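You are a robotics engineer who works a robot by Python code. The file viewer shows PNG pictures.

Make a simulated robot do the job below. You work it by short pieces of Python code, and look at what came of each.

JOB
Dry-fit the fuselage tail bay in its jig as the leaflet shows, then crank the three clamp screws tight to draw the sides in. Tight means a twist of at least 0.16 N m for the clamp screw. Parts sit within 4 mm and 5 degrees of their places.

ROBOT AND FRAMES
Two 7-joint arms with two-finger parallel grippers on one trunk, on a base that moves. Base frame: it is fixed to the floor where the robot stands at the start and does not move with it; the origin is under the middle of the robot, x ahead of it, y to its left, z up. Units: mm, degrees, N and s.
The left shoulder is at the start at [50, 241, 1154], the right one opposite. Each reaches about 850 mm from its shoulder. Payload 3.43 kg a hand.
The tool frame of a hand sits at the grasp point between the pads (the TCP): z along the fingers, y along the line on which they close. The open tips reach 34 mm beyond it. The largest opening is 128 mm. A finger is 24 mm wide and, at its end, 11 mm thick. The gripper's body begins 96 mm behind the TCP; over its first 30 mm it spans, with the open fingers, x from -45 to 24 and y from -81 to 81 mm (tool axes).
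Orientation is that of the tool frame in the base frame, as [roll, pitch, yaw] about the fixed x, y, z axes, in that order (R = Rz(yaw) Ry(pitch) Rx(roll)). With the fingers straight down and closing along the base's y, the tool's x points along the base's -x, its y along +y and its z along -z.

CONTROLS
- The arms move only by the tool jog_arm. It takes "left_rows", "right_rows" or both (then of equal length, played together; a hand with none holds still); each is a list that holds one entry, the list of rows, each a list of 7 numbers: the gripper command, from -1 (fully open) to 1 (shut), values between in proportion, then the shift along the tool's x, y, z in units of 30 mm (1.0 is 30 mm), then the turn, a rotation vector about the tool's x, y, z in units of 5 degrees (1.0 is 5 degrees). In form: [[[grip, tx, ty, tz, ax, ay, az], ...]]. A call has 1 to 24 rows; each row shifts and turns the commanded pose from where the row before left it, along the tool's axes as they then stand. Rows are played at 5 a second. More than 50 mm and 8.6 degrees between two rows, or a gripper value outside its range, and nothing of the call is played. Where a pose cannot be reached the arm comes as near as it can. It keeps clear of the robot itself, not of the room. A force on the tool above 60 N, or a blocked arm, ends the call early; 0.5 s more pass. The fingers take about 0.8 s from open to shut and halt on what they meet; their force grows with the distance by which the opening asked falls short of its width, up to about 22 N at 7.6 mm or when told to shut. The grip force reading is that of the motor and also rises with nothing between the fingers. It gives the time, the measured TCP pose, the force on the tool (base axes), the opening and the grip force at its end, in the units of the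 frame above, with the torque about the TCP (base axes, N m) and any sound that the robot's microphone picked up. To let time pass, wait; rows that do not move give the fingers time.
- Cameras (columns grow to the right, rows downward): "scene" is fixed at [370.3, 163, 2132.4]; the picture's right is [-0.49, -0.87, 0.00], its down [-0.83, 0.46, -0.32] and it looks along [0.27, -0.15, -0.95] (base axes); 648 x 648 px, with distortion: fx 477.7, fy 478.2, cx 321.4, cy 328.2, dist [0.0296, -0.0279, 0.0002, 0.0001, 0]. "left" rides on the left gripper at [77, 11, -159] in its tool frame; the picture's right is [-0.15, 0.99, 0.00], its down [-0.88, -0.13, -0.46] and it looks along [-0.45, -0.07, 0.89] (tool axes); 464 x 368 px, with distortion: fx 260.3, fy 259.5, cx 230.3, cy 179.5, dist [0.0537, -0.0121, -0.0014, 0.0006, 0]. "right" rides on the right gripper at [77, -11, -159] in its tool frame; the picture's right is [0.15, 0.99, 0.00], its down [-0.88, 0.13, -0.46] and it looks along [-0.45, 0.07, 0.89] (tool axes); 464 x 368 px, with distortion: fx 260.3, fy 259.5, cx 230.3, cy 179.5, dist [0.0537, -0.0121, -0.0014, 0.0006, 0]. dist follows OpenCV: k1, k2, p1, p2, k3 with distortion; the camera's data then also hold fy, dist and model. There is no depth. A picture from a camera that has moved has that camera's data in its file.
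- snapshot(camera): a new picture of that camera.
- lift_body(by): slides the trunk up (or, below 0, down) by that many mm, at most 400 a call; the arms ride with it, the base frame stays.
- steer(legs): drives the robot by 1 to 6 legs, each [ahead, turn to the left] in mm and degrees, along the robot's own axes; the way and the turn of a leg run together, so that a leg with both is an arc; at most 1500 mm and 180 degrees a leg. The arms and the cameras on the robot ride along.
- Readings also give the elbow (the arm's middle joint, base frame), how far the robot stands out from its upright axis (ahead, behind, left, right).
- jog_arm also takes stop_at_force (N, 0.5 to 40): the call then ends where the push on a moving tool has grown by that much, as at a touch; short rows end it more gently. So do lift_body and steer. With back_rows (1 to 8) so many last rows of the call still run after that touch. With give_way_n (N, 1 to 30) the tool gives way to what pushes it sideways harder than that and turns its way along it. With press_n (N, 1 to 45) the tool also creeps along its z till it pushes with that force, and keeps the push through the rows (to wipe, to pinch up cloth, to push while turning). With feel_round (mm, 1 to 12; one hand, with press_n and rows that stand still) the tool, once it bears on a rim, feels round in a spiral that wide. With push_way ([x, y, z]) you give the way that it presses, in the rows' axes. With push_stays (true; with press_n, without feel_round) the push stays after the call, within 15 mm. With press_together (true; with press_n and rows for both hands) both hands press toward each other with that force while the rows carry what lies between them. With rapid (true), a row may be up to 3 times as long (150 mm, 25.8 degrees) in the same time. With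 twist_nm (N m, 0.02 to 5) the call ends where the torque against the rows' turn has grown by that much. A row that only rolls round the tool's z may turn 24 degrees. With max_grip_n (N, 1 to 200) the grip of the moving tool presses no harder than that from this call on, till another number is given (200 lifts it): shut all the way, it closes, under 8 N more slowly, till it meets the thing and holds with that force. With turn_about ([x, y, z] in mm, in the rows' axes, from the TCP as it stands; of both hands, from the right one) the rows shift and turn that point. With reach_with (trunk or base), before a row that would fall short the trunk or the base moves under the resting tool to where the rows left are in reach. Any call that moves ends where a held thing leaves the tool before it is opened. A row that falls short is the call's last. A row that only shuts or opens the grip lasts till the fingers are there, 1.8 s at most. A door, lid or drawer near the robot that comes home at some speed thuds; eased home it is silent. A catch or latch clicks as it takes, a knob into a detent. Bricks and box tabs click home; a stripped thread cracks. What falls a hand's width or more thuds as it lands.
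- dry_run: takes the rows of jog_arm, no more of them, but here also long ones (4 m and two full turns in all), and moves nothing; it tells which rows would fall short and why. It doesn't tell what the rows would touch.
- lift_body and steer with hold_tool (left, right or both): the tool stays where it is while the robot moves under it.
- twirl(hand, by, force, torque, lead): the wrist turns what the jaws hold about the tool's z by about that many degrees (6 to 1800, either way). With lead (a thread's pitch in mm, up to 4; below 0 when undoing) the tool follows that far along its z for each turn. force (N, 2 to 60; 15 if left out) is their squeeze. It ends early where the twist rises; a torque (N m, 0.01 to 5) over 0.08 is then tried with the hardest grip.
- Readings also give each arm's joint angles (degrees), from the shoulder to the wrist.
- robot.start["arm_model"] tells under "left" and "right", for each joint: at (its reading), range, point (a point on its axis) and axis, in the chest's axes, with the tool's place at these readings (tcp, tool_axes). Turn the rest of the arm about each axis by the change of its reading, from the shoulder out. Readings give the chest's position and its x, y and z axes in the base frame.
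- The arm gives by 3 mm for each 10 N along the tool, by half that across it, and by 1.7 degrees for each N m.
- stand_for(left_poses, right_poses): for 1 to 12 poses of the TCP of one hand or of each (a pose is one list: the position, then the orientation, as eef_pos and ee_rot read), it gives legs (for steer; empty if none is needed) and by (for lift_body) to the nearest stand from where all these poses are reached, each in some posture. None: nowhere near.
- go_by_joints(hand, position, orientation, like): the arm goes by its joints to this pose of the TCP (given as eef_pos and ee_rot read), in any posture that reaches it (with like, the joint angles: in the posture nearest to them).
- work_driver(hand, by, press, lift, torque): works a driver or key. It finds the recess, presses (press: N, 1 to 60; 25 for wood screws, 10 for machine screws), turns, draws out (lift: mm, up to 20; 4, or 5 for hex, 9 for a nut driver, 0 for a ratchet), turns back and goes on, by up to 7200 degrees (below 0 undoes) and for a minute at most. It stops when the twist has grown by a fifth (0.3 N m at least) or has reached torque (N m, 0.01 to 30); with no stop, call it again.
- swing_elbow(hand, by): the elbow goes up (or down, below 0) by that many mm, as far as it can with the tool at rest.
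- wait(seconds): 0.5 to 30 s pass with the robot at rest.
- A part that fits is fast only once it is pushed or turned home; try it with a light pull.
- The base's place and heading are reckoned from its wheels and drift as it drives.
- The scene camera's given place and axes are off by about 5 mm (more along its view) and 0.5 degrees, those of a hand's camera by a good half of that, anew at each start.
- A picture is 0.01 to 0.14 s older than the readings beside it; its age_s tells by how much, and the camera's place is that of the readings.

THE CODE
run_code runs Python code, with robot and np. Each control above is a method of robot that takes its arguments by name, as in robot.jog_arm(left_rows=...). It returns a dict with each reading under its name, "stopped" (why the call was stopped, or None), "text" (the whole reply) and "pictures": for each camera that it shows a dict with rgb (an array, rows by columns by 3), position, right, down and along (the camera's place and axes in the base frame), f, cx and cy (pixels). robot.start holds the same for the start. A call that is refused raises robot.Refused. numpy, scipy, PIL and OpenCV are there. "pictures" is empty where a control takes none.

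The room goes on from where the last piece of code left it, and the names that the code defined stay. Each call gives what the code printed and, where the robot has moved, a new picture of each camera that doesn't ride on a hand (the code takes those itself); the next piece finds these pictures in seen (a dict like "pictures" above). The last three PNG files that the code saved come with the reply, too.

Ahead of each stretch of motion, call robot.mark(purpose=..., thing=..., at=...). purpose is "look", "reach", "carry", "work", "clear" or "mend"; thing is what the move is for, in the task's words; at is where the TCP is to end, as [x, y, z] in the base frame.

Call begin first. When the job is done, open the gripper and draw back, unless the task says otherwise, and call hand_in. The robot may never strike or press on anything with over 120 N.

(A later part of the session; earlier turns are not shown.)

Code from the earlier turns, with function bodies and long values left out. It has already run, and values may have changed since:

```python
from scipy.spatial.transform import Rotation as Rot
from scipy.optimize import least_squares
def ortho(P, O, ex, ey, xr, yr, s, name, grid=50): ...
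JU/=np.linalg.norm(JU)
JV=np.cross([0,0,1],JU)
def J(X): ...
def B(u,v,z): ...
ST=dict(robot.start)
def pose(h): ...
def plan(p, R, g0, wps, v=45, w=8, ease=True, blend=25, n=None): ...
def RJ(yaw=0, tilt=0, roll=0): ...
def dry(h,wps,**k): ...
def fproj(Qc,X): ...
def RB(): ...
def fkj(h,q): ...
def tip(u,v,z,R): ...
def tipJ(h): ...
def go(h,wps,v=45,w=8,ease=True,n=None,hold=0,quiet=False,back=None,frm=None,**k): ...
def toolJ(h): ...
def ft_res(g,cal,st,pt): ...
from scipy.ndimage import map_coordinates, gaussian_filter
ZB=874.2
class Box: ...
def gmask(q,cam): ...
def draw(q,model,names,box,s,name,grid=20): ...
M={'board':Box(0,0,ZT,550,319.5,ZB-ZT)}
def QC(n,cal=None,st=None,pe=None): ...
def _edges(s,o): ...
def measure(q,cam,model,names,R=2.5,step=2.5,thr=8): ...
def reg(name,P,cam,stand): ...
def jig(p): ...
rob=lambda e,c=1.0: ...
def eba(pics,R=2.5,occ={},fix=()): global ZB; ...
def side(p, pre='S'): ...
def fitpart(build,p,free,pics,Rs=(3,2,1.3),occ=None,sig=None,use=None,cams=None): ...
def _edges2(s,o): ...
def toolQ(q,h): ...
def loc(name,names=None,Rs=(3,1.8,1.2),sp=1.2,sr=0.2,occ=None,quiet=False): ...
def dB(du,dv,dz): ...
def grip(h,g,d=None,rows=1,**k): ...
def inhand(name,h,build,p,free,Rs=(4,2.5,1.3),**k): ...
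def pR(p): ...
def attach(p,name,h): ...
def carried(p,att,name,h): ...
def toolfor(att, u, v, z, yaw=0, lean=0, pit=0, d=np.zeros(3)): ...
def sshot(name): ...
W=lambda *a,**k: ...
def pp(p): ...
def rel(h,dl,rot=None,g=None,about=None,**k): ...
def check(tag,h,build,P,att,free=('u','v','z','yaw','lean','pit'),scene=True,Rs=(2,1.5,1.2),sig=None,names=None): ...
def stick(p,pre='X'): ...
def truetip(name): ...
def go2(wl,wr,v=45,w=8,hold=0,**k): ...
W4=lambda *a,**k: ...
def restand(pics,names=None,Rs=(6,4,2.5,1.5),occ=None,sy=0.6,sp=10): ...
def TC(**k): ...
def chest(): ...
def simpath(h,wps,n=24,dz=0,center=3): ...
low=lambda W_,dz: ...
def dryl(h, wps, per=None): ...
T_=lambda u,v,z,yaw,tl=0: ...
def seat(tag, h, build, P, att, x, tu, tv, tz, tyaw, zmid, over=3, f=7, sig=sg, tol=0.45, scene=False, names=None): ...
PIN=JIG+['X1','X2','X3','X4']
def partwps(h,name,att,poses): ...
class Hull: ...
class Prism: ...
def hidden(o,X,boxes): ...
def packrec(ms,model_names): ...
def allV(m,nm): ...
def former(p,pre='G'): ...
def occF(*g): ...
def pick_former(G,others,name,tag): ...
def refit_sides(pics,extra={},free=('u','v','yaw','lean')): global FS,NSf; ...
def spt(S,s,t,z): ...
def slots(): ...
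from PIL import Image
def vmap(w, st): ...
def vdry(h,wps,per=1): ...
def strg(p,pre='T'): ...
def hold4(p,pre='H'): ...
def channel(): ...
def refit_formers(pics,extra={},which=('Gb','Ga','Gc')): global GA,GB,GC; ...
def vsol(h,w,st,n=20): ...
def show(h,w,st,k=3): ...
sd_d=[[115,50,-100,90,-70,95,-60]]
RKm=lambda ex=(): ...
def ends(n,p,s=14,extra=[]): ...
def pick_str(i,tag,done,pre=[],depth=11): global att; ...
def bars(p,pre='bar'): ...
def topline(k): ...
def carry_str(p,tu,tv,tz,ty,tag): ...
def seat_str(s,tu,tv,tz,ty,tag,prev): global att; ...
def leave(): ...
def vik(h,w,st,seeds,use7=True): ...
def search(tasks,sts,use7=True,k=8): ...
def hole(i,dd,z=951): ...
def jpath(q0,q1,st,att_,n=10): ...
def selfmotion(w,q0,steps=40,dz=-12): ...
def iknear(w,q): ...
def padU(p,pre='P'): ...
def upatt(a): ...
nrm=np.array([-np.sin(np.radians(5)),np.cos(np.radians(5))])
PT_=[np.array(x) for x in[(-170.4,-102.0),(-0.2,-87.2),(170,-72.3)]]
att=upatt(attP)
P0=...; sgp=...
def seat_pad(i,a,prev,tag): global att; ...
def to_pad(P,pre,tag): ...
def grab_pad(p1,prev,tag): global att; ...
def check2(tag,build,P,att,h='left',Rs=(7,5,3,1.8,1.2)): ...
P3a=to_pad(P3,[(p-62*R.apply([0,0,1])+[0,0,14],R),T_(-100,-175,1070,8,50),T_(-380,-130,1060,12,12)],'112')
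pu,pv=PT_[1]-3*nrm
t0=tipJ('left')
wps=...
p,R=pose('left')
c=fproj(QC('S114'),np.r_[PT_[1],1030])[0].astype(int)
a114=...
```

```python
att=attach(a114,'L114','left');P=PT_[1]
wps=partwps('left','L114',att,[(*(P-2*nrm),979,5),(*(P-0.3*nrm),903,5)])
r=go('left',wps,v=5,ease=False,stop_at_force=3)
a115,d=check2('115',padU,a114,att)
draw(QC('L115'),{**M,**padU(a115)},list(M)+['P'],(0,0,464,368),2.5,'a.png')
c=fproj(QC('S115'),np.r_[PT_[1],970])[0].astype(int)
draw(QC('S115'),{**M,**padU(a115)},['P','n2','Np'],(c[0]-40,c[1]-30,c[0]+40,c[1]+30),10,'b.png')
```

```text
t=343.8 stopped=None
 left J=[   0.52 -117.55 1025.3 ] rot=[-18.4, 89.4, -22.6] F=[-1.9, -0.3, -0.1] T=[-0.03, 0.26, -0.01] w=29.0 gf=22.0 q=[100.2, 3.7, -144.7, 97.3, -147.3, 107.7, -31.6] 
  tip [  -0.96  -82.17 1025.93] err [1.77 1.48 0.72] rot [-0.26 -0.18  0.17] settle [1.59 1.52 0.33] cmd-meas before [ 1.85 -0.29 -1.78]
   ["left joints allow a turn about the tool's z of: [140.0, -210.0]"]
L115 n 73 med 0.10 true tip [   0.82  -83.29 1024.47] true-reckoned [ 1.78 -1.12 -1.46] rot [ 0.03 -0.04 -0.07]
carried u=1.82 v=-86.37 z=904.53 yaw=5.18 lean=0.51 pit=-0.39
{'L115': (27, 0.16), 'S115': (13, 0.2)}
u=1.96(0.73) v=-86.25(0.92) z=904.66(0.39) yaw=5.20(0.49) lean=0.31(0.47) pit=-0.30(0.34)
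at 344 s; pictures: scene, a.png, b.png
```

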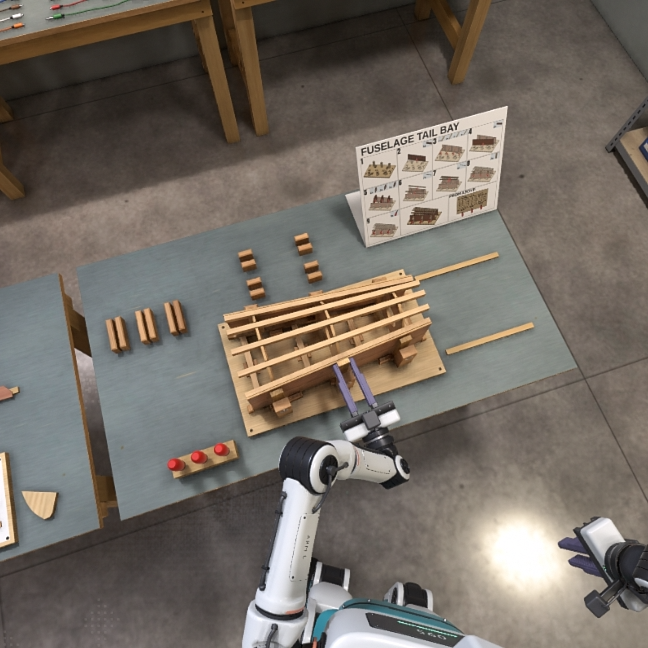

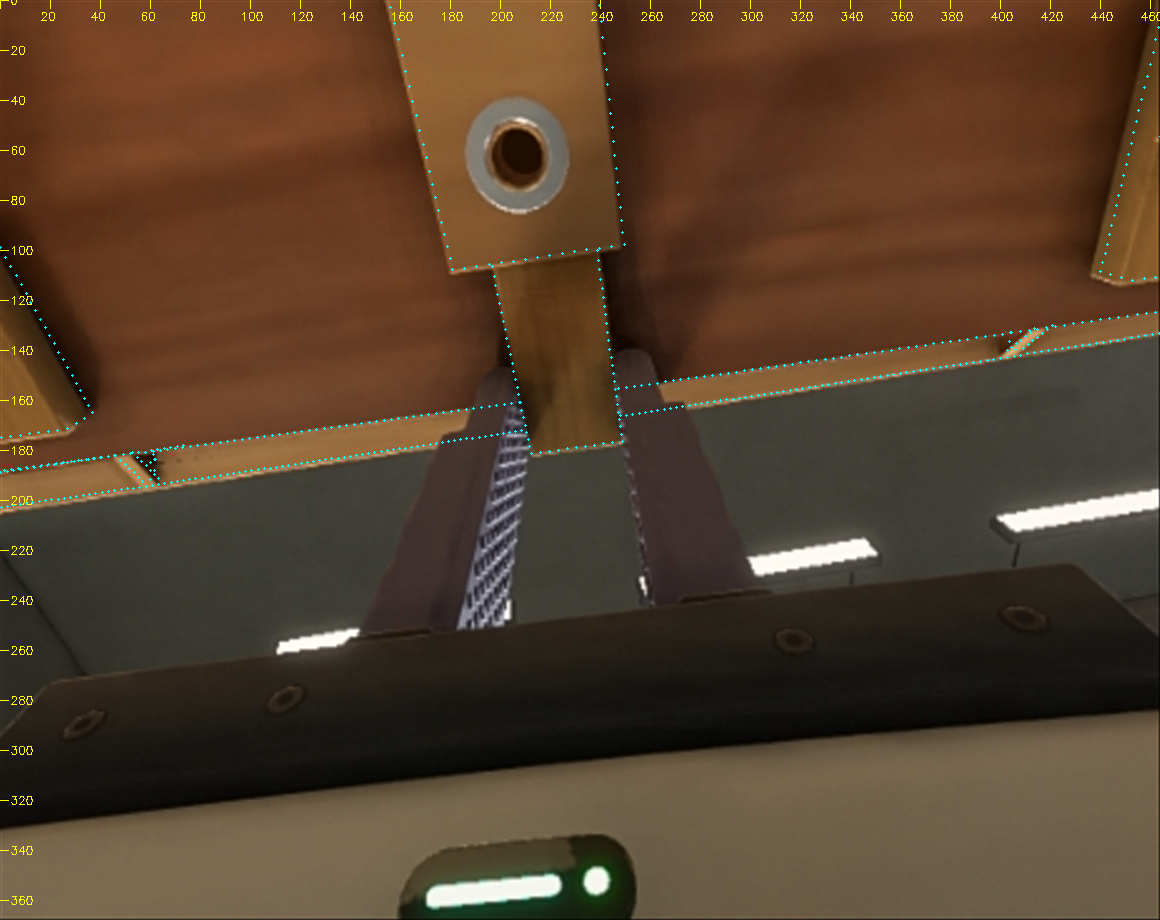

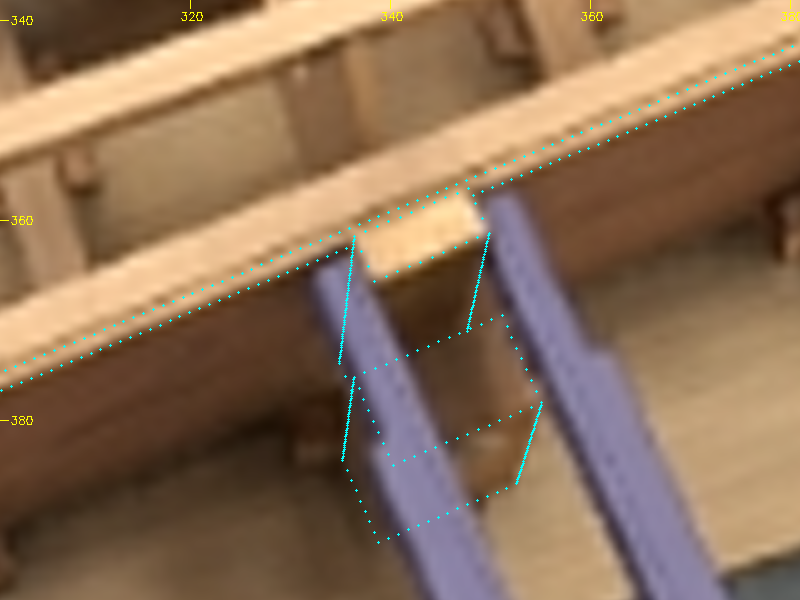

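```python
r=rel('left',[(-1.6,0.3,-4),(-1.6,0.3,-32)],v=3,ease=False,stop_at_force=5)
a116,d=check2('116',padU,a115,att)
draw(QC('S116'),{**M,**padU(a116)},['P','n2','Np'],(c[0]-40,c[1]-30,c[0]+40,c[1]+30),10,'b.png')
```

```text
t=346.9 stopped=stopped in row 11 (left hand): the force on the tool changed by as much as was asked; the commanded pose now lies on the row's line, as far along as the tool got
 left J=[   0.7 -115.6  998.3] rot=[-0.8, 89.4, -5.0] F=[-0.7, 0.8, 0.1] T=[0.08, 0.08, 0.02] w=29.0 gf=22.2 q=[95.9, 2.5, -146.3, 93.5, -148.3, 107.4, -30.0] 
  tip [ -3.86 -82.02 995.41] err [-1.18 -0.14  1.38] rot [ 0.1  -0.19  0.2 ] settle [-1.37 -0.27 -3.29] cmd-meas before [-1.77 -1.48 -0.72]
   ["left joints allow a turn about the tool's z of: [140.0, -210.0]", "stopped in row 11 (left hand): the force on the tool changed by as much as was asked; the commanded pose now lies on the row's line, as far along as the tool got"]
L116 n 90 med 0.30 true tip [ -0.69 -84.08 994.85] true-reckoned [ 3.16 -2.07 -0.56] rot [-0.12  0.13 -0.31]
carried u=-0.33 v=-87.11 z=874.90 yaw=5.14 lean=0.57 pit=-0.09
{'L116': (27, 0.07), 'S116': (11, 0.31)}
u=-0.19(0.73) v=-86.82(0.92) z=875.56(0.41) yaw=5.15(0.49) lean=-0.11(0.48) pit=0.00(0.34)
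at 347 s; pictures: scene, b.png
```

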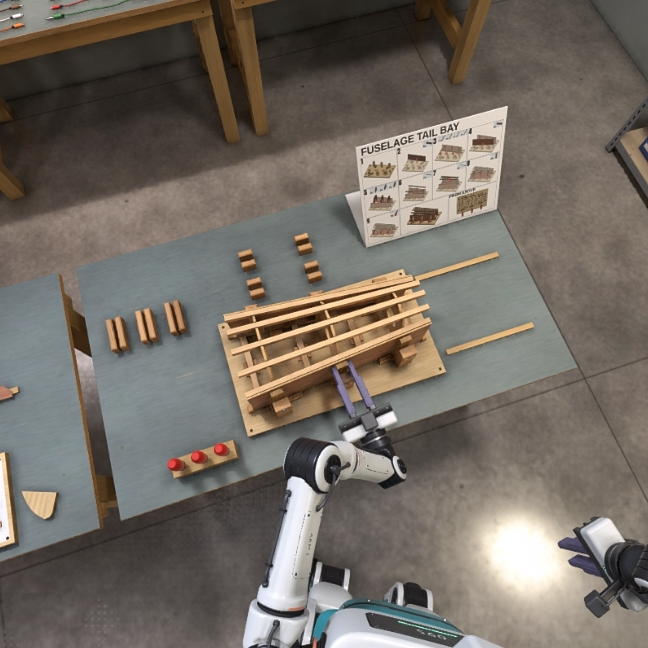

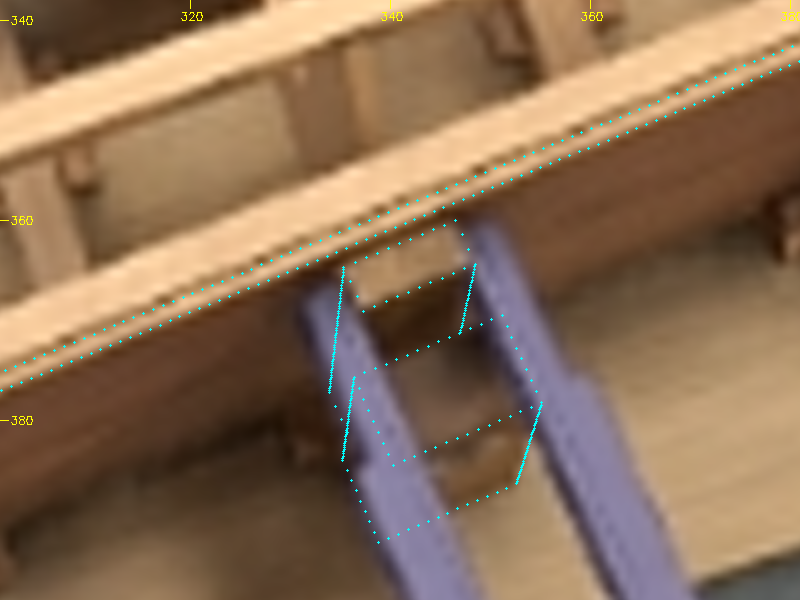

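```python
PB={**a116,'z':ZB};M.update(padU(PB,'P2'))
n3=np.r_[nrm,0];t3=np.array([nrm[1],-nrm[0],0]);z3=np.array([0,0,1.])
FC=[M['n%d'%(i+1)].geo().mean(0)*[1,1,0]-12*n3+[0,0,951] for i in range(3)]
def ringfit(n,O,r0=11.3,show=None):
    s=8;im=ortho(QC(n),O,t3,z3,(-18,18),(-18,18),s,None,grid=0).astype(float)
    f=im[...,0]-im[...,2];c=np.zeros(2);r=r0
    for it in range(3):
        P=[]
        for a in np.linspace(0,2*np.pi,48,endpoint=False):
            rr=np.arange(r-2.2,r+2.2,.05);x=c[0]+rr*np.cos(a);y=c[1]+rr*np.sin(a)
            v=map_coordinates(f,[(18-y)*s,(x+18)*s],order=1);lo,hi=v[:8].mean(),v[-8:].mean()
            if hi-lo<15: continue
            k=np.argmax(v>(lo+hi)/2);P.append((x[k],y[k]))
        P=np.array(P);S=least_squares(lambda p:np.hypot(P[:,0]-p[0],P[:,1]-p[1])-p[2],[*c,r],loss='soft_l1',f_scale=.2);c,r=S.x[:2],S.x[2]
    if show is not None: show.append(im.astype(np.uint8))
    return c,r,len(P)
sh=[]
for n,i in(('L104a',0),('L104b',0),('L115',1),('L116',1),('L109',2),('L110',2),('L111',2)):
    print(n,i,ringfit(n,FC[i],show=sh))
Image.fromarray(np.hstack(sh[1:6])).save('a.png');print(FC)
```

```text
L104a 0 (array([-0.13,  0.18]), np.float64(11.128809508953443), 48)
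L104b 0 (array([-0.27,  0.26]), np.float64(11.078090593041347), 48)
L115 1 (array([0.71, 0.95]), np.float64(11.022304254698847), 48)
L116 1 (array([1.08, 0.48]), np.float64(11.166258099988513), 48)
L109 2 (array([0.38, 1.27]), np.float64(10.90485883985245), 48)
L110 2 (array([0.07, 1.04]), np.float64(10.986652525708227), 48)
L111 2 (array([-0.18,  0.76]), np.float64(11.087139253986672), 48)
[array([-165.93, -137.71,  951.  ]), array([   4.14, -122.84,  951.  ]), array([ 174.22, -107.97,  951.  ])]
at 347 s; pictures: a.png
```

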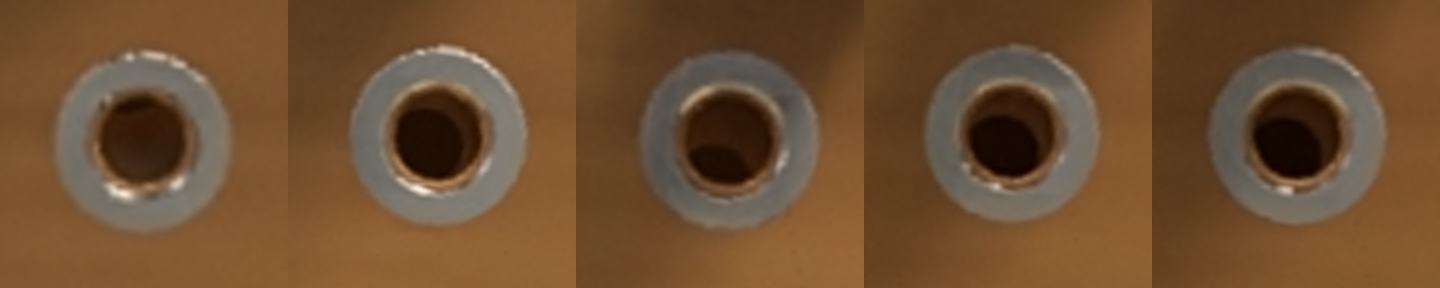

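```python
HO=[f+[0,0,0.4] for f in FC]
def HT(i,dd,roll=0,dz=0):
    R=RJ(5,90)*Rot.from_euler('z',roll,degrees=True);x=HO[i]-dd*n3+[0,0,dz];return (tip(*x,R),R)
SC=[np.array([-336.2,-180.]),np.array([-391.2,-180.]),np.array([-446.2,-180.])]
p,R=pose('left');back=(p-60*R.apply([0,0,1])+[0,0,20],R)
def seqS(yw=10):
    out=[]
    for k,(s,i) in enumerate(((0,2),(1,1),(2,0))):
        out+=[T_(SC[s][0]+40,-200,1060,yw,10),T_(*SC[s],920,yw,0),T_(*SC[s],1060,yw,0),T_(-200 if i==0 else -130,-230,1060,yw,45),HT(i,75),HT(i,25),HT(i,100,dz=30)]
    return out
for st in [(-60,-880,45,0),(-110,-880,45,0),(10,-820,60,0),(-40,-850,55,0),(-80,-860,52,0),(-40,-850,55,-80),(-20,-830,68,-60)]:
    print(st,vdry('left',[back]+[vmap(w,st) for w in [T_(-150,-260,1060,5,50)]+seqS()])[:210])
```

```text
Traceback (most recent call last):
  File "code202", line 12, in <module>
    print(st,vdry('left',[back]+[vmap(w,st) for w in [T_(-150,-260,1060,5,50)]+seqS()])[:210])
             ~~~~^^^^^^^^^^^^^^^^^^^^^^^^^^^^^^^^^^^^^^^^^^^^^^^^^^^^^^^^^^^^^^^^^^^^^^
  File "code106", line 12, in vdry
    return robot.dry_run(**{h+'_rows':[mkrows(p,R,seq)]})['text']
           ~~~~~~~~~~~~~^^^^^^^^^^^^^^^^^^^^^^^^^^^^^^^^^
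Refused: row 21 goes too far
at 347 s; pictures: scene
```

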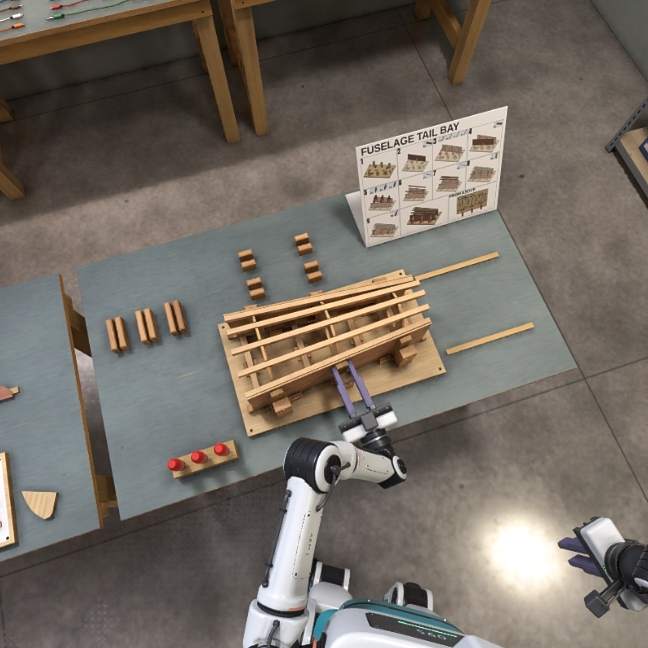

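```python
def seq1(s,i,yw=10):
    return [T_(SC[s][0]+40,-200,1060,yw,10),T_(*SC[s],920,yw,0),T_(*SC[s],1050,yw,0),T_(-250 if i==0 else -130,-220,1060,yw,35),T_(HO[i][0]+5,HO[i][1]-80,1000,5,70),HT(i,75),HT(i,25),HT(i,100,dz=30)]
def testS(st,yw=10):
    out=[]
    for s,i in((0,2),(1,1),(2,0)):
        tx=vdry('left',[back]+[vmap(w,st) for w in [T_(-150,-260,1060,5,50)]+seq1(s,i,yw)],per=2)
        out.append('ok' if tx.startswith('every') else tx[28:150])
    print(st,out)
for st in [(-60,-880,45,0),(-110,-880,45,0),(10,-820,60,0),(-40,-850,55,0),(-80,-860,52,0),(-40,-850,55,-80),(-20,-830,68,-60)]: testS(st)
```

```text
(-60, -880, 45, 0) ['row 4, 5, 6 (row 4: joint 3, 4 at its end (1 is at the shoulder); short by 128.0 mm and 15.0 degrees; another posture of t', 'row 4, 5, 6, 7, 17, 18, 20 (row 4: joint 3, 4 at its end (1 is at the shoulder); short by 128.0 mm and 15.0 degrees; anoth', 'row 4, 5, 6, 7, 14, 15, 16, 17, 18, 19, 20 (row 4: joint 3, 4 at its end (1 is at the shoulder); short by 128.0 mm and 15.']
(-110, -880, 45, 0) ['ok', 'ok', 'row 14, 15, 16, 17, 18, 19, 20 (row 14: joint 5 at its end (1 is at the shoulder); short by 33.0 mm and 10.0 degrees; anot']
(10, -820, 60, 0) ['row 4, 5, 6 (row 4: joint 3, 4 at its end (1 is at the shoulder); short by 105.0 mm and 15.0 degrees; another posture of t', 'row 4, 5, 6, 7, 16, 17, 18, 19, 20 (row 4: joint 3, 4 at its end (1 is at the shoulder); short by 105.0 mm and 15.0 degree', 'row 4, 5, 6, 7, 14, 15, 16, 17, 18, 19, 20 (row 4: joint 3, 4 at its end (1 is at the shoulder); short by 105.0 mm and 15.']
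(-40, -850, 55, 0) ['row 4, 5 (row 4: joint 3, 4 at its end (1 is at the shoulder); short by 76.0 mm and 11.0 degrees; another posture of the a', 'row 4, 5, 20 (row 4: joint 3, 4 at its end (1 is at the shoulder); short by 76.0 mm and 11.0 degrees; another posture of t', 'row 4, 5, 14, 15, 16, 17, 18, 19, 20 (row 4: joint 3, 4 at its end (1 is at the shoulder); short by 76.0 mm and 11.0 degre']
(-80, -860, 52, 0) ['ok', 'ok', 'row 14, 15, 16, 17, 18, 19, 20 (row 14: joint 3, 5 at its end (1 is at the shoulder); short by 30.0 mm and 9.0 degrees; an']
(-40, -850, 55, -80) ['row 4 (row 4: joint 4 at its end (1 is at the shoulder); short by 95.0 mm and 12.0 degrees; another posture of the arm rea', 'row 4, 20 (row 4: joint 4 at its end (1 is at the shoulder); short by 95.0 mm and 12.0 degrees; another posture of the arm', 'row 4, 11, 14, 15, 16, 17, 18, 19, 20 (row 4: joint 4 at its end (1 is at the shoulder); short by 95.0 mm and 12.0 degrees']
(-20, -830, 68, -60) ['ok', 'ok', 'row 15, 16, 17, 18, 19, 20 (row 15: joint 3, 5 at its end (1 is at the shoulder); short by 31.0 mm and 10.0 degrees; anoth']
at 347 s; pictures: scene
```

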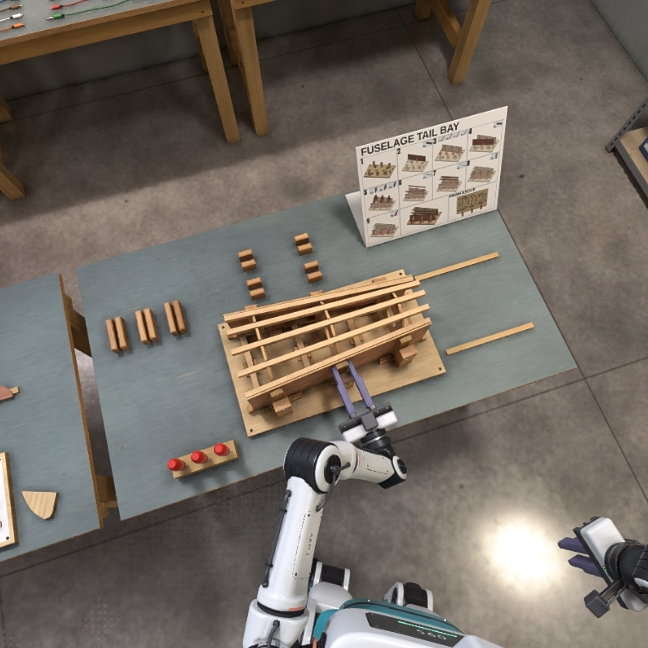

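```python
import time
def seq1(s,i,yw=10):
    return [T_(*SC[s],1020,yw,0),T_(*SC[s],922,yw,0),T_(*SC[s],985,yw,0),T_(-290 if i==0 else -200,-170,1040,yw,25),T_(HO[i][0]-20,HO[i][1]-75,990,5,60),HT(i,72),HT(i,25),HT(i,100,dz=30)]
safe=[back,T_(-150,-170,1070,5,45),T_(-300,-130,1060,10,10)]
def testS(st,yw=10,pr=True,order=((2,0),(0,2))):
    out=[]
    for s,i in order:
        tx=vdry('left',safe+[vmap(w,st) for w in seq1(s,i,yw)],per=2)
        out.append('ok' if tx.startswith('every') else tx[28:].split(';')[0].replace(' at its end (1 is at the shoulder)','')+tx.split(';')[1][:22])
        if out[-1]!='ok': break
    print(st,out)
t_=time.time()
for dz in(-120,-220):
    for u_,v_,h_ in[(-110,-880,45),(-150,-900,45),(-80,-860,55),(-130,-880,55),(-30,-830,70),(-80,-860,70),(30,-820,85)]:
        testS((u_,v_,h_,dz))
print(time.time()-t_)
```

```text
(-110, -880, 45, -120) ['row 22 (row 22: joint 2, 4, 6 short by 5.0 mm and 0']
(-150, -900, 45, -120) ['row 8, 17, 18, 19, 20, 21, 22 (row 8: joint 1, 6 short by 95.0 mm and ']
(-80, -860, 55, -120) ['row 17, 18, 19, 20, 21, 22 (row 17: joint 3, 4, 5 short by 8.0 mm and 4']
(-130, -880, 55, -120) ['row 18, 19, 20, 21, 22 (row 18: joint 3, 5 short by 21.0 mm and ']
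(-30, -830, 70, -120) ['row 17, 18, 19, 20, 21, 22 (row 17: joint 3, 5 short by 3.0 mm and 2']
(-80, -860, 70, -120) ['row 18, 19, 20, 21, 22 (row 18: joint 3, 5 short by 16.0 mm and ']
(30, -820, 85, -120) ['row 8, 9, 10, 11, 12, 17, 18, 19, 20, 21, 22 (row 8: joint 7 short by 36.0 mm and ']
(-110, -880, 45, -220) ['row 7, 8, 9, 10, 11, 12, 13, 14, 17, 18, 19, 22 (row 7: joint 1, 6 short by 34.0 mm and ']
(-150, -900, 45, -220) ['row 8, 9, 10, 18, 19, 20, 21, 22 (row 8: joint 1, 6 short by 154.0 mm and']
(-80, -860, 55, -220) ['row 8, 18, 19, 20, 21, 22 (row 8: joint 6, 7 short by 11.0 mm and ']
(-130, -880, 55, -220) ['row 8, 19, 20 (row 8: joint 6, 7 short by 3.0 mm and 0']
(-30, -830, 70, -220) ['row 8, 9, 11, 12, 18, 19, 20, 21, 22 (row 8: joint 6, 7 short by 25.0 mm and ']
(-80, -860, 70, -220) ['row 8, 9, 11, 12 (row 8: joint 6, 7 short by 26.0 mm and ']
(30, -820, 85, -220) ['row 8, 9, 10, 11, 12, 13, 18, 19, 20, 21, 22 (row 8: joint 7 short by 66.0 mm and ']
13.51567029953003
at 347 s; pictures: scene
```

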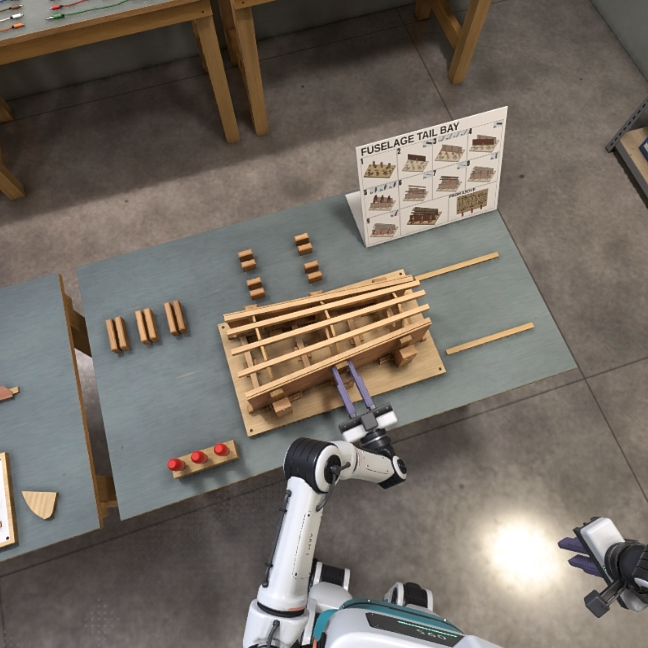

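```python
sd_h=[[70,20,-80,100,-20,-80,-80],[40,30,-70,118,-50,-79,-80]];sd_df=[[115,50,-100,90,105,-90,30]]
def HTu(i,dd): return HT(i,dd,roll=180)
tS=[('s1',HTu(0,75),sd_h),('s3',HTu(2,25),sd_h),('s3o',HTu(2,75),sd_h),('s1i',HTu(0,25),sd_h),('s2',HTu(1,75),sd_h),('sc3',T_(-446,-180,920,10,0),sd_df),('sc3up',T_(-446,-180,1000,10,0),sd_df),('sc1',T_(-336,-180,1000,10,0),sd_d)]
search(tS,[(u_,v_,h_,dz) for h_ in(45,55,65,75) for u_ in(-130,-80,-30,20) for v_ in(-800,-840,-880) for dz in(0,-80)],use7=False,k=14)
```

```text
(np.float64(21.1), (20, -840, 65, 0), array([23., 29., 26., 33., 30., 25., 21., 21.]))
(np.float64(19.1), (-30, -880, 55, 0), array([24., 31., 29., 31., 28., 26., 19., 20.]))
(np.float64(17.3), (-30, -840, 65, 0), array([19., 17., 18., 34., 30., 32., 21., 22.]))
(np.float64(16.4), (20, -840, 55, 0), array([18., 30., 26., 26., 25., 32., 16., 17.]))
(np.float64(16.3), (-30, -840, 55, 0), array([18., 30., 26., 26., 26., 32., 16., 17.]))
(np.float64(15.6), (-80, -880, 45, 0), array([16., 32., 27., 22., 24., 31., 16., 16.]))
(np.float64(14.9), (-80, -840, 45, 0), array([15., 27., 23., 17., 24., 30., 18., 16.]))
(np.float64(14.2), (-80, -840, 55, 0), array([14., 22., 22., 26., 27., 32., 17., 18.]))
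(np.float64(14.0), (20, -800, 55, 0), array([14., 27., 25., 20., 14., 31., 16., 16.]))
(np.float64(13.6), (-30, -880, 45, 0), array([14., 30., 26., 21., 23., 30., 16., 16.]))
(np.float64(12.9), (20, -800, 75, -80), array([13., 20., 19., 21., 29., 23., 14., 15.]))
(np.float64(12.8), (20, -800, 75, 0), array([13., 16., 17., 29., 29., 32., 23., 23.]))
(np.float64(12.3), (-130, -840, 45, 0), array([12., 21., 23., 20., 24., 31., 17., 16.]))
(np.float64(12.1), (20, -880, 45, 0), array([13., 29., 26., 22., 21., 12., 12., 16.]))
at 347 s; pictures: none, as the robot has not moved
```

```python
def jposes(q0,q1,n,st=None):
    # FK poses along a joint line, as (pos,R) for the robot as it stands now
    c,CA=chest();out=[]
    for a in np.linspace(0,1,n+1)[1:]:
        P,Ro,pts,_=fkj('left',np.array(q0)+(np.array(q1)-q0)*a);out.append((c+CA.T@P,Rot.from_matrix(CA.T@Ro)))
    return out
def vunmap(w,st):
    ub,vb,hb=RB();dR=Rot.from_euler('z',st[2]-hb,degrees=True)
    return (B(st[0],st[1],0)+dR.apply(np.array(w[0])-B(ub,vb,0))+[0,0,st[3]],dR*w[1])
st=(-20,-850,60,0)
qa,e=iknear(vmap(T_(*SC[0],1040,10,0),st),[118,80,-112,95,-80,97,-140]);print(qa.round(),e)
for seed in ([100,30,-100,110,-10,-80,-90],[70,30,-85,110,-30,-80,-90]):
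    qb,e=iknear(vmap(HT(0,150,roll=180,dz=40),st),seed);print(qb.round(),e)
    jp=jposes(qa,qb,10)
    for w in jp:
        p_,R_=vunmap(w,st);z_=np.array([JU,JV,[0,0,1]])@R_.apply([0,0,1]);print(J(p_).round(),z_.round(2),'screwtip',(J(p_)+97*z_).round())
    print(vdry('left',safe+[vmap(w,st) for w in [T_(*SC[0],922,10,0),T_(*SC[0],1040,10,0)]]+jp+[vmap(w,st) for w in [HTu(0,72),HTu(0,25),HTu(0,100),HTu(1,100),HTu(2,100),HTu(2,25)]]))
```

```text
[ 115.   77. -106.   68.  -88.  100. -150.] 2.2398569991379843e-13
[  14.   64.  -70.  134.  -53. -106.  -75.] 2.2915960803078135e-13
[-252. -138. 1034.] [ 0.15  0.19 -0.97] screwtip [-238. -120.  940.]
[-160. -123. 1004.] [ 0.35  0.31 -0.88] screwtip [-126.  -93.  918.]
[ -73. -132.  988.] [ 0.57  0.38 -0.73] screwtip [-18. -96. 917.]
[  -3. -157.  986.] [ 0.74  0.42 -0.53] screwtip [  69. -117.  935.]
[  42. -187.  997.] [ 0.83  0.47 -0.3 ] screwtip [ 122. -142.  968.]
[  55. -214. 1012.] [ 0.82  0.56 -0.09] screwtip [ 135. -159. 1004.]
[  38. -234. 1024.] [0.71 0.7  0.07] screwtip [ 107. -166. 1030.]
[  -6. -253. 1023.] [0.5  0.85 0.14] screwtip [  42. -170. 1037.]
[ -72. -279. 1011.] [0.23 0.97 0.1 ] screwtip [ -50. -185. 1021.]
[-150. -321.  991.] [-0.09  1.    0.  ] screwtip [-158. -224.  991.]
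every row is in reach
[  12.   64.  -68.  134.  -54. -105.  -76.] 1.8189495649064446e-13
[-252. -138. 1034.] [ 0.15  0.19 -0.97] screwtip [-238. -120.  940.]
[-160. -123. 1003.] [ 0.35  0.31 -0.88] screwtip [-125.  -93.  918.]
[ -72. -133.  987.] [ 0.57  0.37 -0.73] screwtip [-17. -97. 915.]
[  -1. -159.  985.] [ 0.74  0.41 -0.53] screwtip [  71. -119.  933.]
[  43. -189.  996.] [ 0.83  0.46 -0.3 ] screwtip [ 124. -144.  966.]
[  57. -216. 1012.] [ 0.82  0.56 -0.09] screwtip [ 137. -162. 1003.]
[  40. -236. 1023.] [0.71 0.7  0.07] screwtip [ 109. -168. 1030.]
[  -5. -254. 1023.] [0.51 0.85 0.14] screwtip [  44. -171. 1037.]
[ -71. -279. 1011.] [0.23 0.97 0.11] screwtip [ -49. -185. 1021.]
[-150. -321.  991.] [-0.09  1.    0.  ] screwtip [-158. -224.  991.]
every row is in reach
at 347 s; pictures: scene
```

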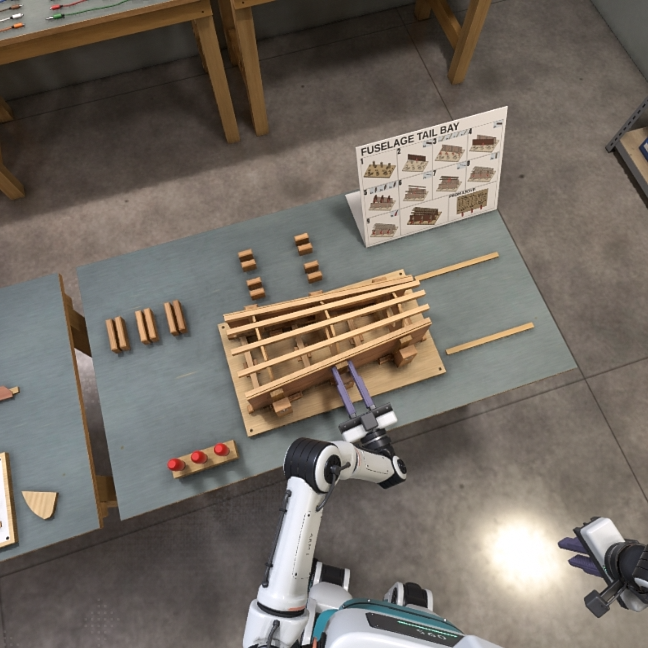

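```python
print(RB()); print(tipJ('left'))
```

```text
(np.float64(-117.6650553230966), np.float64(-731.983602158087), np.float64(59.27316196638556))
[ -2.42 -81.74 998.66]
at 347 s; pictures: none, as the robot has not moved
```

```python
print(J(back[0]+34*back[1].apply([0,0,1])), len(safe))
for w in safe: print(J(w[0]+34*w[1].apply([0,0,1])))
print(dry('left',safe))
print(ST.keys())
print(sd_df, sd_h)
```

```text
[   3.09 -141.49 1018.03] 3
[   3.09 -141.49 1018.03]
[-150. -170. 1070.]
[-300. -130. 1060.]
every row is in reach
dict_keys(['stopped', 'text', 't', 'left_eef_pos', 'left_ee_rot', 'left_wrist_force', 'left_ft_torque', 'left_width', 'left_grip_force', 'left_joint angles', 'left_elbow', 'right_eef_pos', 'right_ee_rot', 'right_wrist_force', 'right_ft_torque', 'right_width', 'right_grip_force', 'right_joint angles', 'right_elbow', 'trunk travel left (down, up)', 'robot x, y, heading', 'stands out', 'chest position', 'chest axes', 'pictures', 'arm_model', "right joints allow a turn about the tool's z of", 'stopped in row 7 (right hand)', "left joints allow a turn about the tool's z of", 'left_mean force', 'right_mean force', 'stopped in row 8 (left hand)', 'stopped in row 6 (left hand)', 'stopped in row 3 (left hand)', 'stopped in row 6 (right hand)', 'stopped in row 4 (right hand)', 'stopped in row 5 (left hand)', 'stopped in row 4 (left hand)', 'stopped in row 23 (left hand)', 'stopped in row 2 (left hand)', 'stopped in row 5 (right hand)', 'stopped in row 8 (right hand)', 'stopped in row 10 (left hand)', 'stopped in row 12 (left hand)', 'stopped in row 11 (left hand)'])
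[[115, 50, -100, 90, 105, -90, 30]] [[70, 20, -80, 100, -20, -80, -80], [40, 30, -70, 118, -50, -79, -80]]
at 347 s; pictures: scene
```

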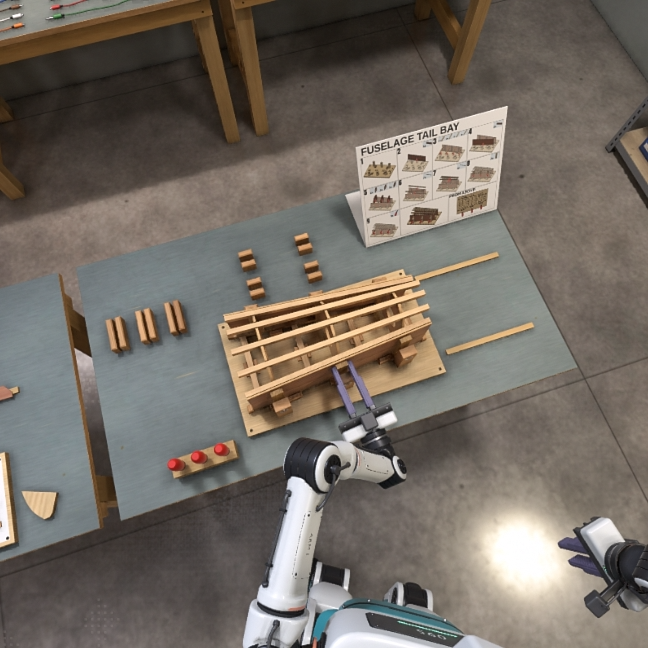

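```python
st=(-20,-850,60,0)
def skel(q,st):
    c,CA=chest();P,Ro,pts,_=fkj('left',np.array(q,float))
    w=vunmap((c+CA.T@P,Rot.from_matrix(CA.T@Ro)),st)
    f=lambda x:np.round(J(vunmap((c+CA.T@x,Rot.identity()),st)[0]))
    z=w[1].apply([0,0,1]);x=w[1].apply([1,0,0]);dj=lambda e:np.round([e@JU,e@JV,e[2]],2)
    return dict(sh=f(pts[1]),el=f(pts[3]),wr=f(pts[5]),tip=np.round(J(w[0]+34*z)),z=dj(z),x=dj(x))
for q in [[115,77,-106,68,-88,100,-150],[14,64,-70,134,-53,-106,-75]]+sd_df+sd_h: print(q,skel(q,st))
for i in range(3):
    for dd in (140,60): print('hole',i,dd,[np.round(x) for x in vik('left',HTu(i,dd),st,sd_h)[:2]])
print(SC)
```

```text
[115, 77, -106, 68, -88, 100, -150] {'sh': array([-200., -684., 1227.]), 'el': array([-416., -463., 1259.]), 'wr': array([-332., -179., 1311.]), 'tip': array([-332., -180., 1041.]), 'z': array([-0., -0., -1.]), 'x': array([ 0.17, -0.99,  0.  ])}
[14, 64, -70, 134, -53, -106, -75] {'sh': array([-200., -684., 1227.]), 'el': array([-412., -511., 1080.]), 'wr': array([-128., -557.,  994.]), 'tip': array([-153., -288.,  992.]), 'z': array([-0.09,  1.  , -0.01]), 'x': array([-0.01,  0.  ,  1.  ])}
[115, 50, -100, 90, 105, -90, 30] {'sh': array([-200., -684., 1227.]), 'el': array([-297., -402., 1314.]), 'wr': array([ -26., -283., 1368.]), 'tip': array([  14., -264., 1102.]), 'z': array([ 0.15,  0.07, -0.99]), 'x': array([-0.63, -0.76, -0.15])}
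[70, 20, -80, 100, -20, -80, -80] {'sh': array([-200., -684., 1227.]), 'el': array([-135., -397., 1128.]), 'wr': array([ 156., -469., 1153.]), 'tip': array([ 279., -229., 1167.]), 'z': array([0.46, 0.89, 0.05]), 'x': array([-0.26,  0.08,  0.96])}
[40, 30, -70, 118, -50, -79, -80] {'sh': array([-200., -684., 1227.]), 'el': array([-228., -455., 1018.]), 'wr': array([  61., -524., 1062.]), 'tip': array([ 176., -284., 1110.]), 'z': array([0.42, 0.89, 0.18]), 'x': array([-0.37, -0.01,  0.93])}
hole 0 140 [np.float64(0.0), array([ -5.,  56., -50., 125., -61., -93., -76.])]
hole 0 60 [np.float64(26.0), array([ 11.,  62., -56., 116., -48., -88., -70.])]
hole 1 140 [np.float64(22.0), array([ 10.,  22., -50., 107., -68., -88., -95.])]
hole 1 60 [np.float64(29.0), array([ 23.,  30., -55.,  98., -55., -86., -88.])]
hole 2 140 [np.float64(21.0), array([ 33.,  -2., -61.,  70., -63., -91., -89.])]
hole 2 60 [np.float64(25.0), array([ 43.,   2., -64.,  60., -52., -85., -83.])]
[array([-336.2, -180. ]), array([-391.2, -180. ]), array([-446.2, -180. ])]
at 347 s; pictures: none, as the robot has not moved
```

```python
print(ST['stands out'], ST["left joints allow a turn about the tool's z of"])
def after(legs,s0=None):
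    u,v,h=s0 or RB()
    for d_,a in legs:
        ar=np.radians(a);ch=d_*(np.sin(ar/2)/(ar/2) if abs(a)>1e-6 else 1);m=np.radians(h+a/2)
        u+=ch*np.cos(m);v+=ch*np.sin(m);h+=a
    return (round(float(u)),round(float(v)),round(float(h)),0)
sd_h2=sd_h+[[11,62,-56,116,-48,-88,-70],[43,2,-64,60,-52,-85,-83]]
sd_dn=[[115,77,-106,68,-88,100,-150]]
sd_df2=[[115,77,-106,68,92,-100,30]]+sd_df
tasks=[('h1a',HTu(0,95),sd_h2),('h3b',HTu(2,22),sd_h2),('p3',T_(*SC[2],920,10),sd_df2),('h1b',HTu(0,22),sd_h2),('h2a',HTu(1,95),sd_h2),('h3a',HTu(2,95),sd_h2),('p1',T_(*SC[0],920,10),sd_dn),('p2u',T_(*SC[1],1020,10),sd_df2)]
import time;t0=time.time()
res=[]
for a1 in (0,20,40,60):
  for d1 in (-80,-140,-200,-260):
    for hf in (30,45,60,75):
        legs=[[0,a1],[d1,0],[0,hf-59-a1]];s_=after(legs);sc=[]
        for n,w,sd in tasks:
            sc.append(vik('left',w,s_,sd,False)[0])
            if sc[-1]<5: break
        res.append((round(min(sc),1),legs,s_,np.round(sc)))
    if time.time()-t0>100: break
for r_ in sorted(res,key=lambda r:-r[0])[:16]: print(r_)
print(time.time()-t0)
```

```text
[628.0, 280.0, 303.0, 573.0] [140.0, -210.0]
(np.float64(14.9), [[0, 20], [-200, 0], [0, -49]], (-155, -928, 30, 0), array([16., 19., 29., 20., 24., 28., 31., 15.]))
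(np.float64(14.6), [[0, 40], [-200, 0], [0, -54]], (-85, -929, 45, 0), array([23., 15., 18., 33., 29., 32., 32., 15.]))
(np.float64(14.3), [[0, 60], [-140, 0], [0, -59]], (-49, -854, 60, 0), array([14., 20., 32., 35., 31., 21., 33., 17.]))
(np.float64(13.6), [[0, 60], [-140, 0], [0, -74]], (-49, -854, 45, 0), array([17., 30., 31., 21., 26., 25., 31., 14.]))
(np.float64(13.3), [[0, 20], [-140, 0], [0, -49]], (-144, -870, 30, 0), array([19., 29., 24., 13., 24., 23., 30., 21.]))
(np.float64(12.3), [[0, 40], [-140, 0], [0, -54]], (-95, -870, 45, 0), array([16., 29., 31., 25., 27., 26., 31., 12.]))
(np.float64(11.5), [[0, 60], [-200, 0], [0, -74]], (-20, -906, 45, 0), array([17., 36., 12., 28., 26., 28., 32., 13.]))
(np.float64(11.2), [[0, 0], [-140, 0], [0, -29]], (-189, -852, 30, 0), array([11., 24., 23., 19., 24., 22., 32., 22.]))
(np.float64(8.3), [[0, 40], [-80, 0], [0, -69]], (-105, -811, 30, 0), array([ 8., 23., 12., 15., 16., 22., 18., 13.]))
(np.float64(7.7), [[0, 60], [-80, 0], [0, -89]], (-79, -802, 30, 0), array([10., 23., 10., 11.,  8., 23., 14., 10.]))
(np.float64(7.6), [[0, 40], [-140, 0], [0, -69]], (-95, -870, 30, 0), array([17., 27., 23.,  8., 24., 23., 27., 21.]))
(np.float64(5.3), [[0, 40], [-200, 0], [0, -69]], (-85, -929, 30, 0), array([ 5., 33., 17., 18., 23., 26., 31., 16.]))
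(np.float64(5.0), [[0, 40], [-80, 0], [0, -39]], (-105, -811, 60, 0), array([5.]))
(np.float64(4.5), [[0, 60], [-140, 0], [0, -89]], (-49, -854, 30, 0), array([4.]))
(np.float64(3.6), [[0, 20], [-80, 0], [0, -49]], (-133, -811, 30, 0), array([4.]))
(np.float64(1.7), [[0, 60], [-200, 0], [0, -89]], (-20, -906, 30, 0), array([12., 29.,  2.]))
26.40735626220703
at 347 s; pictures: none, as the robot has not moved
```

```python
t0=time.time();res=[]
cands=[[[0,a1],[d1,0],[0,hf-59-a1]] for a1 in (0,12,24) for d1 in (-150,-175,-200) for hf in (20,28,36)]
for legs in cands:
  for dz in (0,-60):
    s_=after(legs)[:3]+(dz,);sc=[]
    for n,w,sd in tasks:
        sc.append(vik('left',w,s_,sd,False)[0])
        if sc[-1]<10: break
    res.append((round(min(sc),1),legs,s_,np.round(sc)))
for r_ in sorted(res,key=lambda r:-r[0])[:20]: print(r_)
print(time.time()-t0)
```

```text
(np.float64(16.1), [[0, 12], [-175, 0], [0, -43]], (-174, -898, 28, 0), array([20., 24., 28., 16., 24., 25., 32., 19.]))
(np.float64(16.1), [[0, 24], [-150, 0], [0, -47]], (-135, -881, 36, 0), array([20., 28., 31., 20., 25., 25., 31., 16.]))
(np.float64(15.0), [[0, 12], [-150, 0], [0, -35]], (-166, -874, 36, 0), array([17., 15., 31., 21., 25., 25., 31., 16.]))
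(np.float64(14.9), [[0, 0], [-150, 0], [0, -31]], (-194, -861, 28, 0), array([15., 24., 22., 18., 24., 22., 30., 22.]))
(np.float64(14.4), [[0, 0], [-200, 0], [0, -31]], (-220, -904, 28, -60), array([18., 14., 23., 17., 23., 25., 21., 18.]))
(np.float64(14.3), [[0, 12], [-150, 0], [0, -43]], (-166, -874, 28, 0), array([20., 29., 23., 14., 24., 23., 30., 21.]))
(np.float64(14.1), [[0, 0], [-150, 0], [0, -23]], (-194, -861, 36, -60), array([15., 21., 23., 21., 24., 22., 20., 14.]))
(np.float64(13.9), [[0, 0], [-175, 0], [0, -31]], (-207, -882, 28, -60), array([14., 28., 24., 15., 24., 23., 23., 20.]))
(np.float64(13.7), [[0, 12], [-200, 0], [0, -43]], (-182, -921, 28, -60), array([16., 29., 22., 14., 23., 25., 21., 16.]))
(np.float64(13.5), [[0, 24], [-175, 0], [0, -55]], (-138, -906, 28, 0), array([15., 32., 29., 13., 23., 25., 32., 19.]))
(np.float64(13.4), [[0, 0], [-200, 0], [0, -39]], (-220, -904, 20, 0), array([24., 18., 20., 13., 22., 25., 27., 22.]))
(np.float64(13.4), [[0, 12], [-150, 0], [0, -35]], (-166, -874, 36, -60), array([13., 30., 22., 18., 25., 23., 21., 14.]))
(np.float64(13.4), [[0, 24], [-175, 0], [0, -47]], (-138, -906, 36, 0), array([19., 20., 30., 22., 25., 27., 31., 13.]))
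(np.float64(12.9), [[0, 0], [-175, 0], [0, -39]], (-207, -882, 20, 0), array([21., 29., 15., 13., 23., 22., 23., 17.]))
(np.float64(12.7), [[0, 24], [-150, 0], [0, -63]], (-135, -881, 20, 0), array([13., 26., 14., 13., 23., 22., 17., 14.]))
(np.float64(12.6), [[0, 24], [-200, 0], [0, -63]], (-141, -931, 20, -60), array([13., 29., 22., 14., 21., 23., 25., 17.]))
(np.float64(12.5), [[0, 24], [-200, 0], [0, -63]], (-141, -931, 20, 0), array([13., 32., 25., 13., 21., 24., 27., 20.]))
(np.float64(12.0), [[0, 12], [-200, 0], [0, -43]], (-182, -921, 28, 0), array([18., 12., 30., 19., 24., 27., 31., 17.]))
(np.float64(11.7), [[0, 24], [-200, 0], [0, -55]], (-141, -931, 28, 0), array([12., 29., 29., 18., 23., 27., 31., 16.]))
(np.float64(11.6), [[0, 24], [-150, 0], [0, -47]], (-135, -881, 36, -60), array([12., 29., 22., 15., 25., 23., 21., 16.]))
36.925416231155396
at 347 s; pictures: none, as the robot has not moved
```

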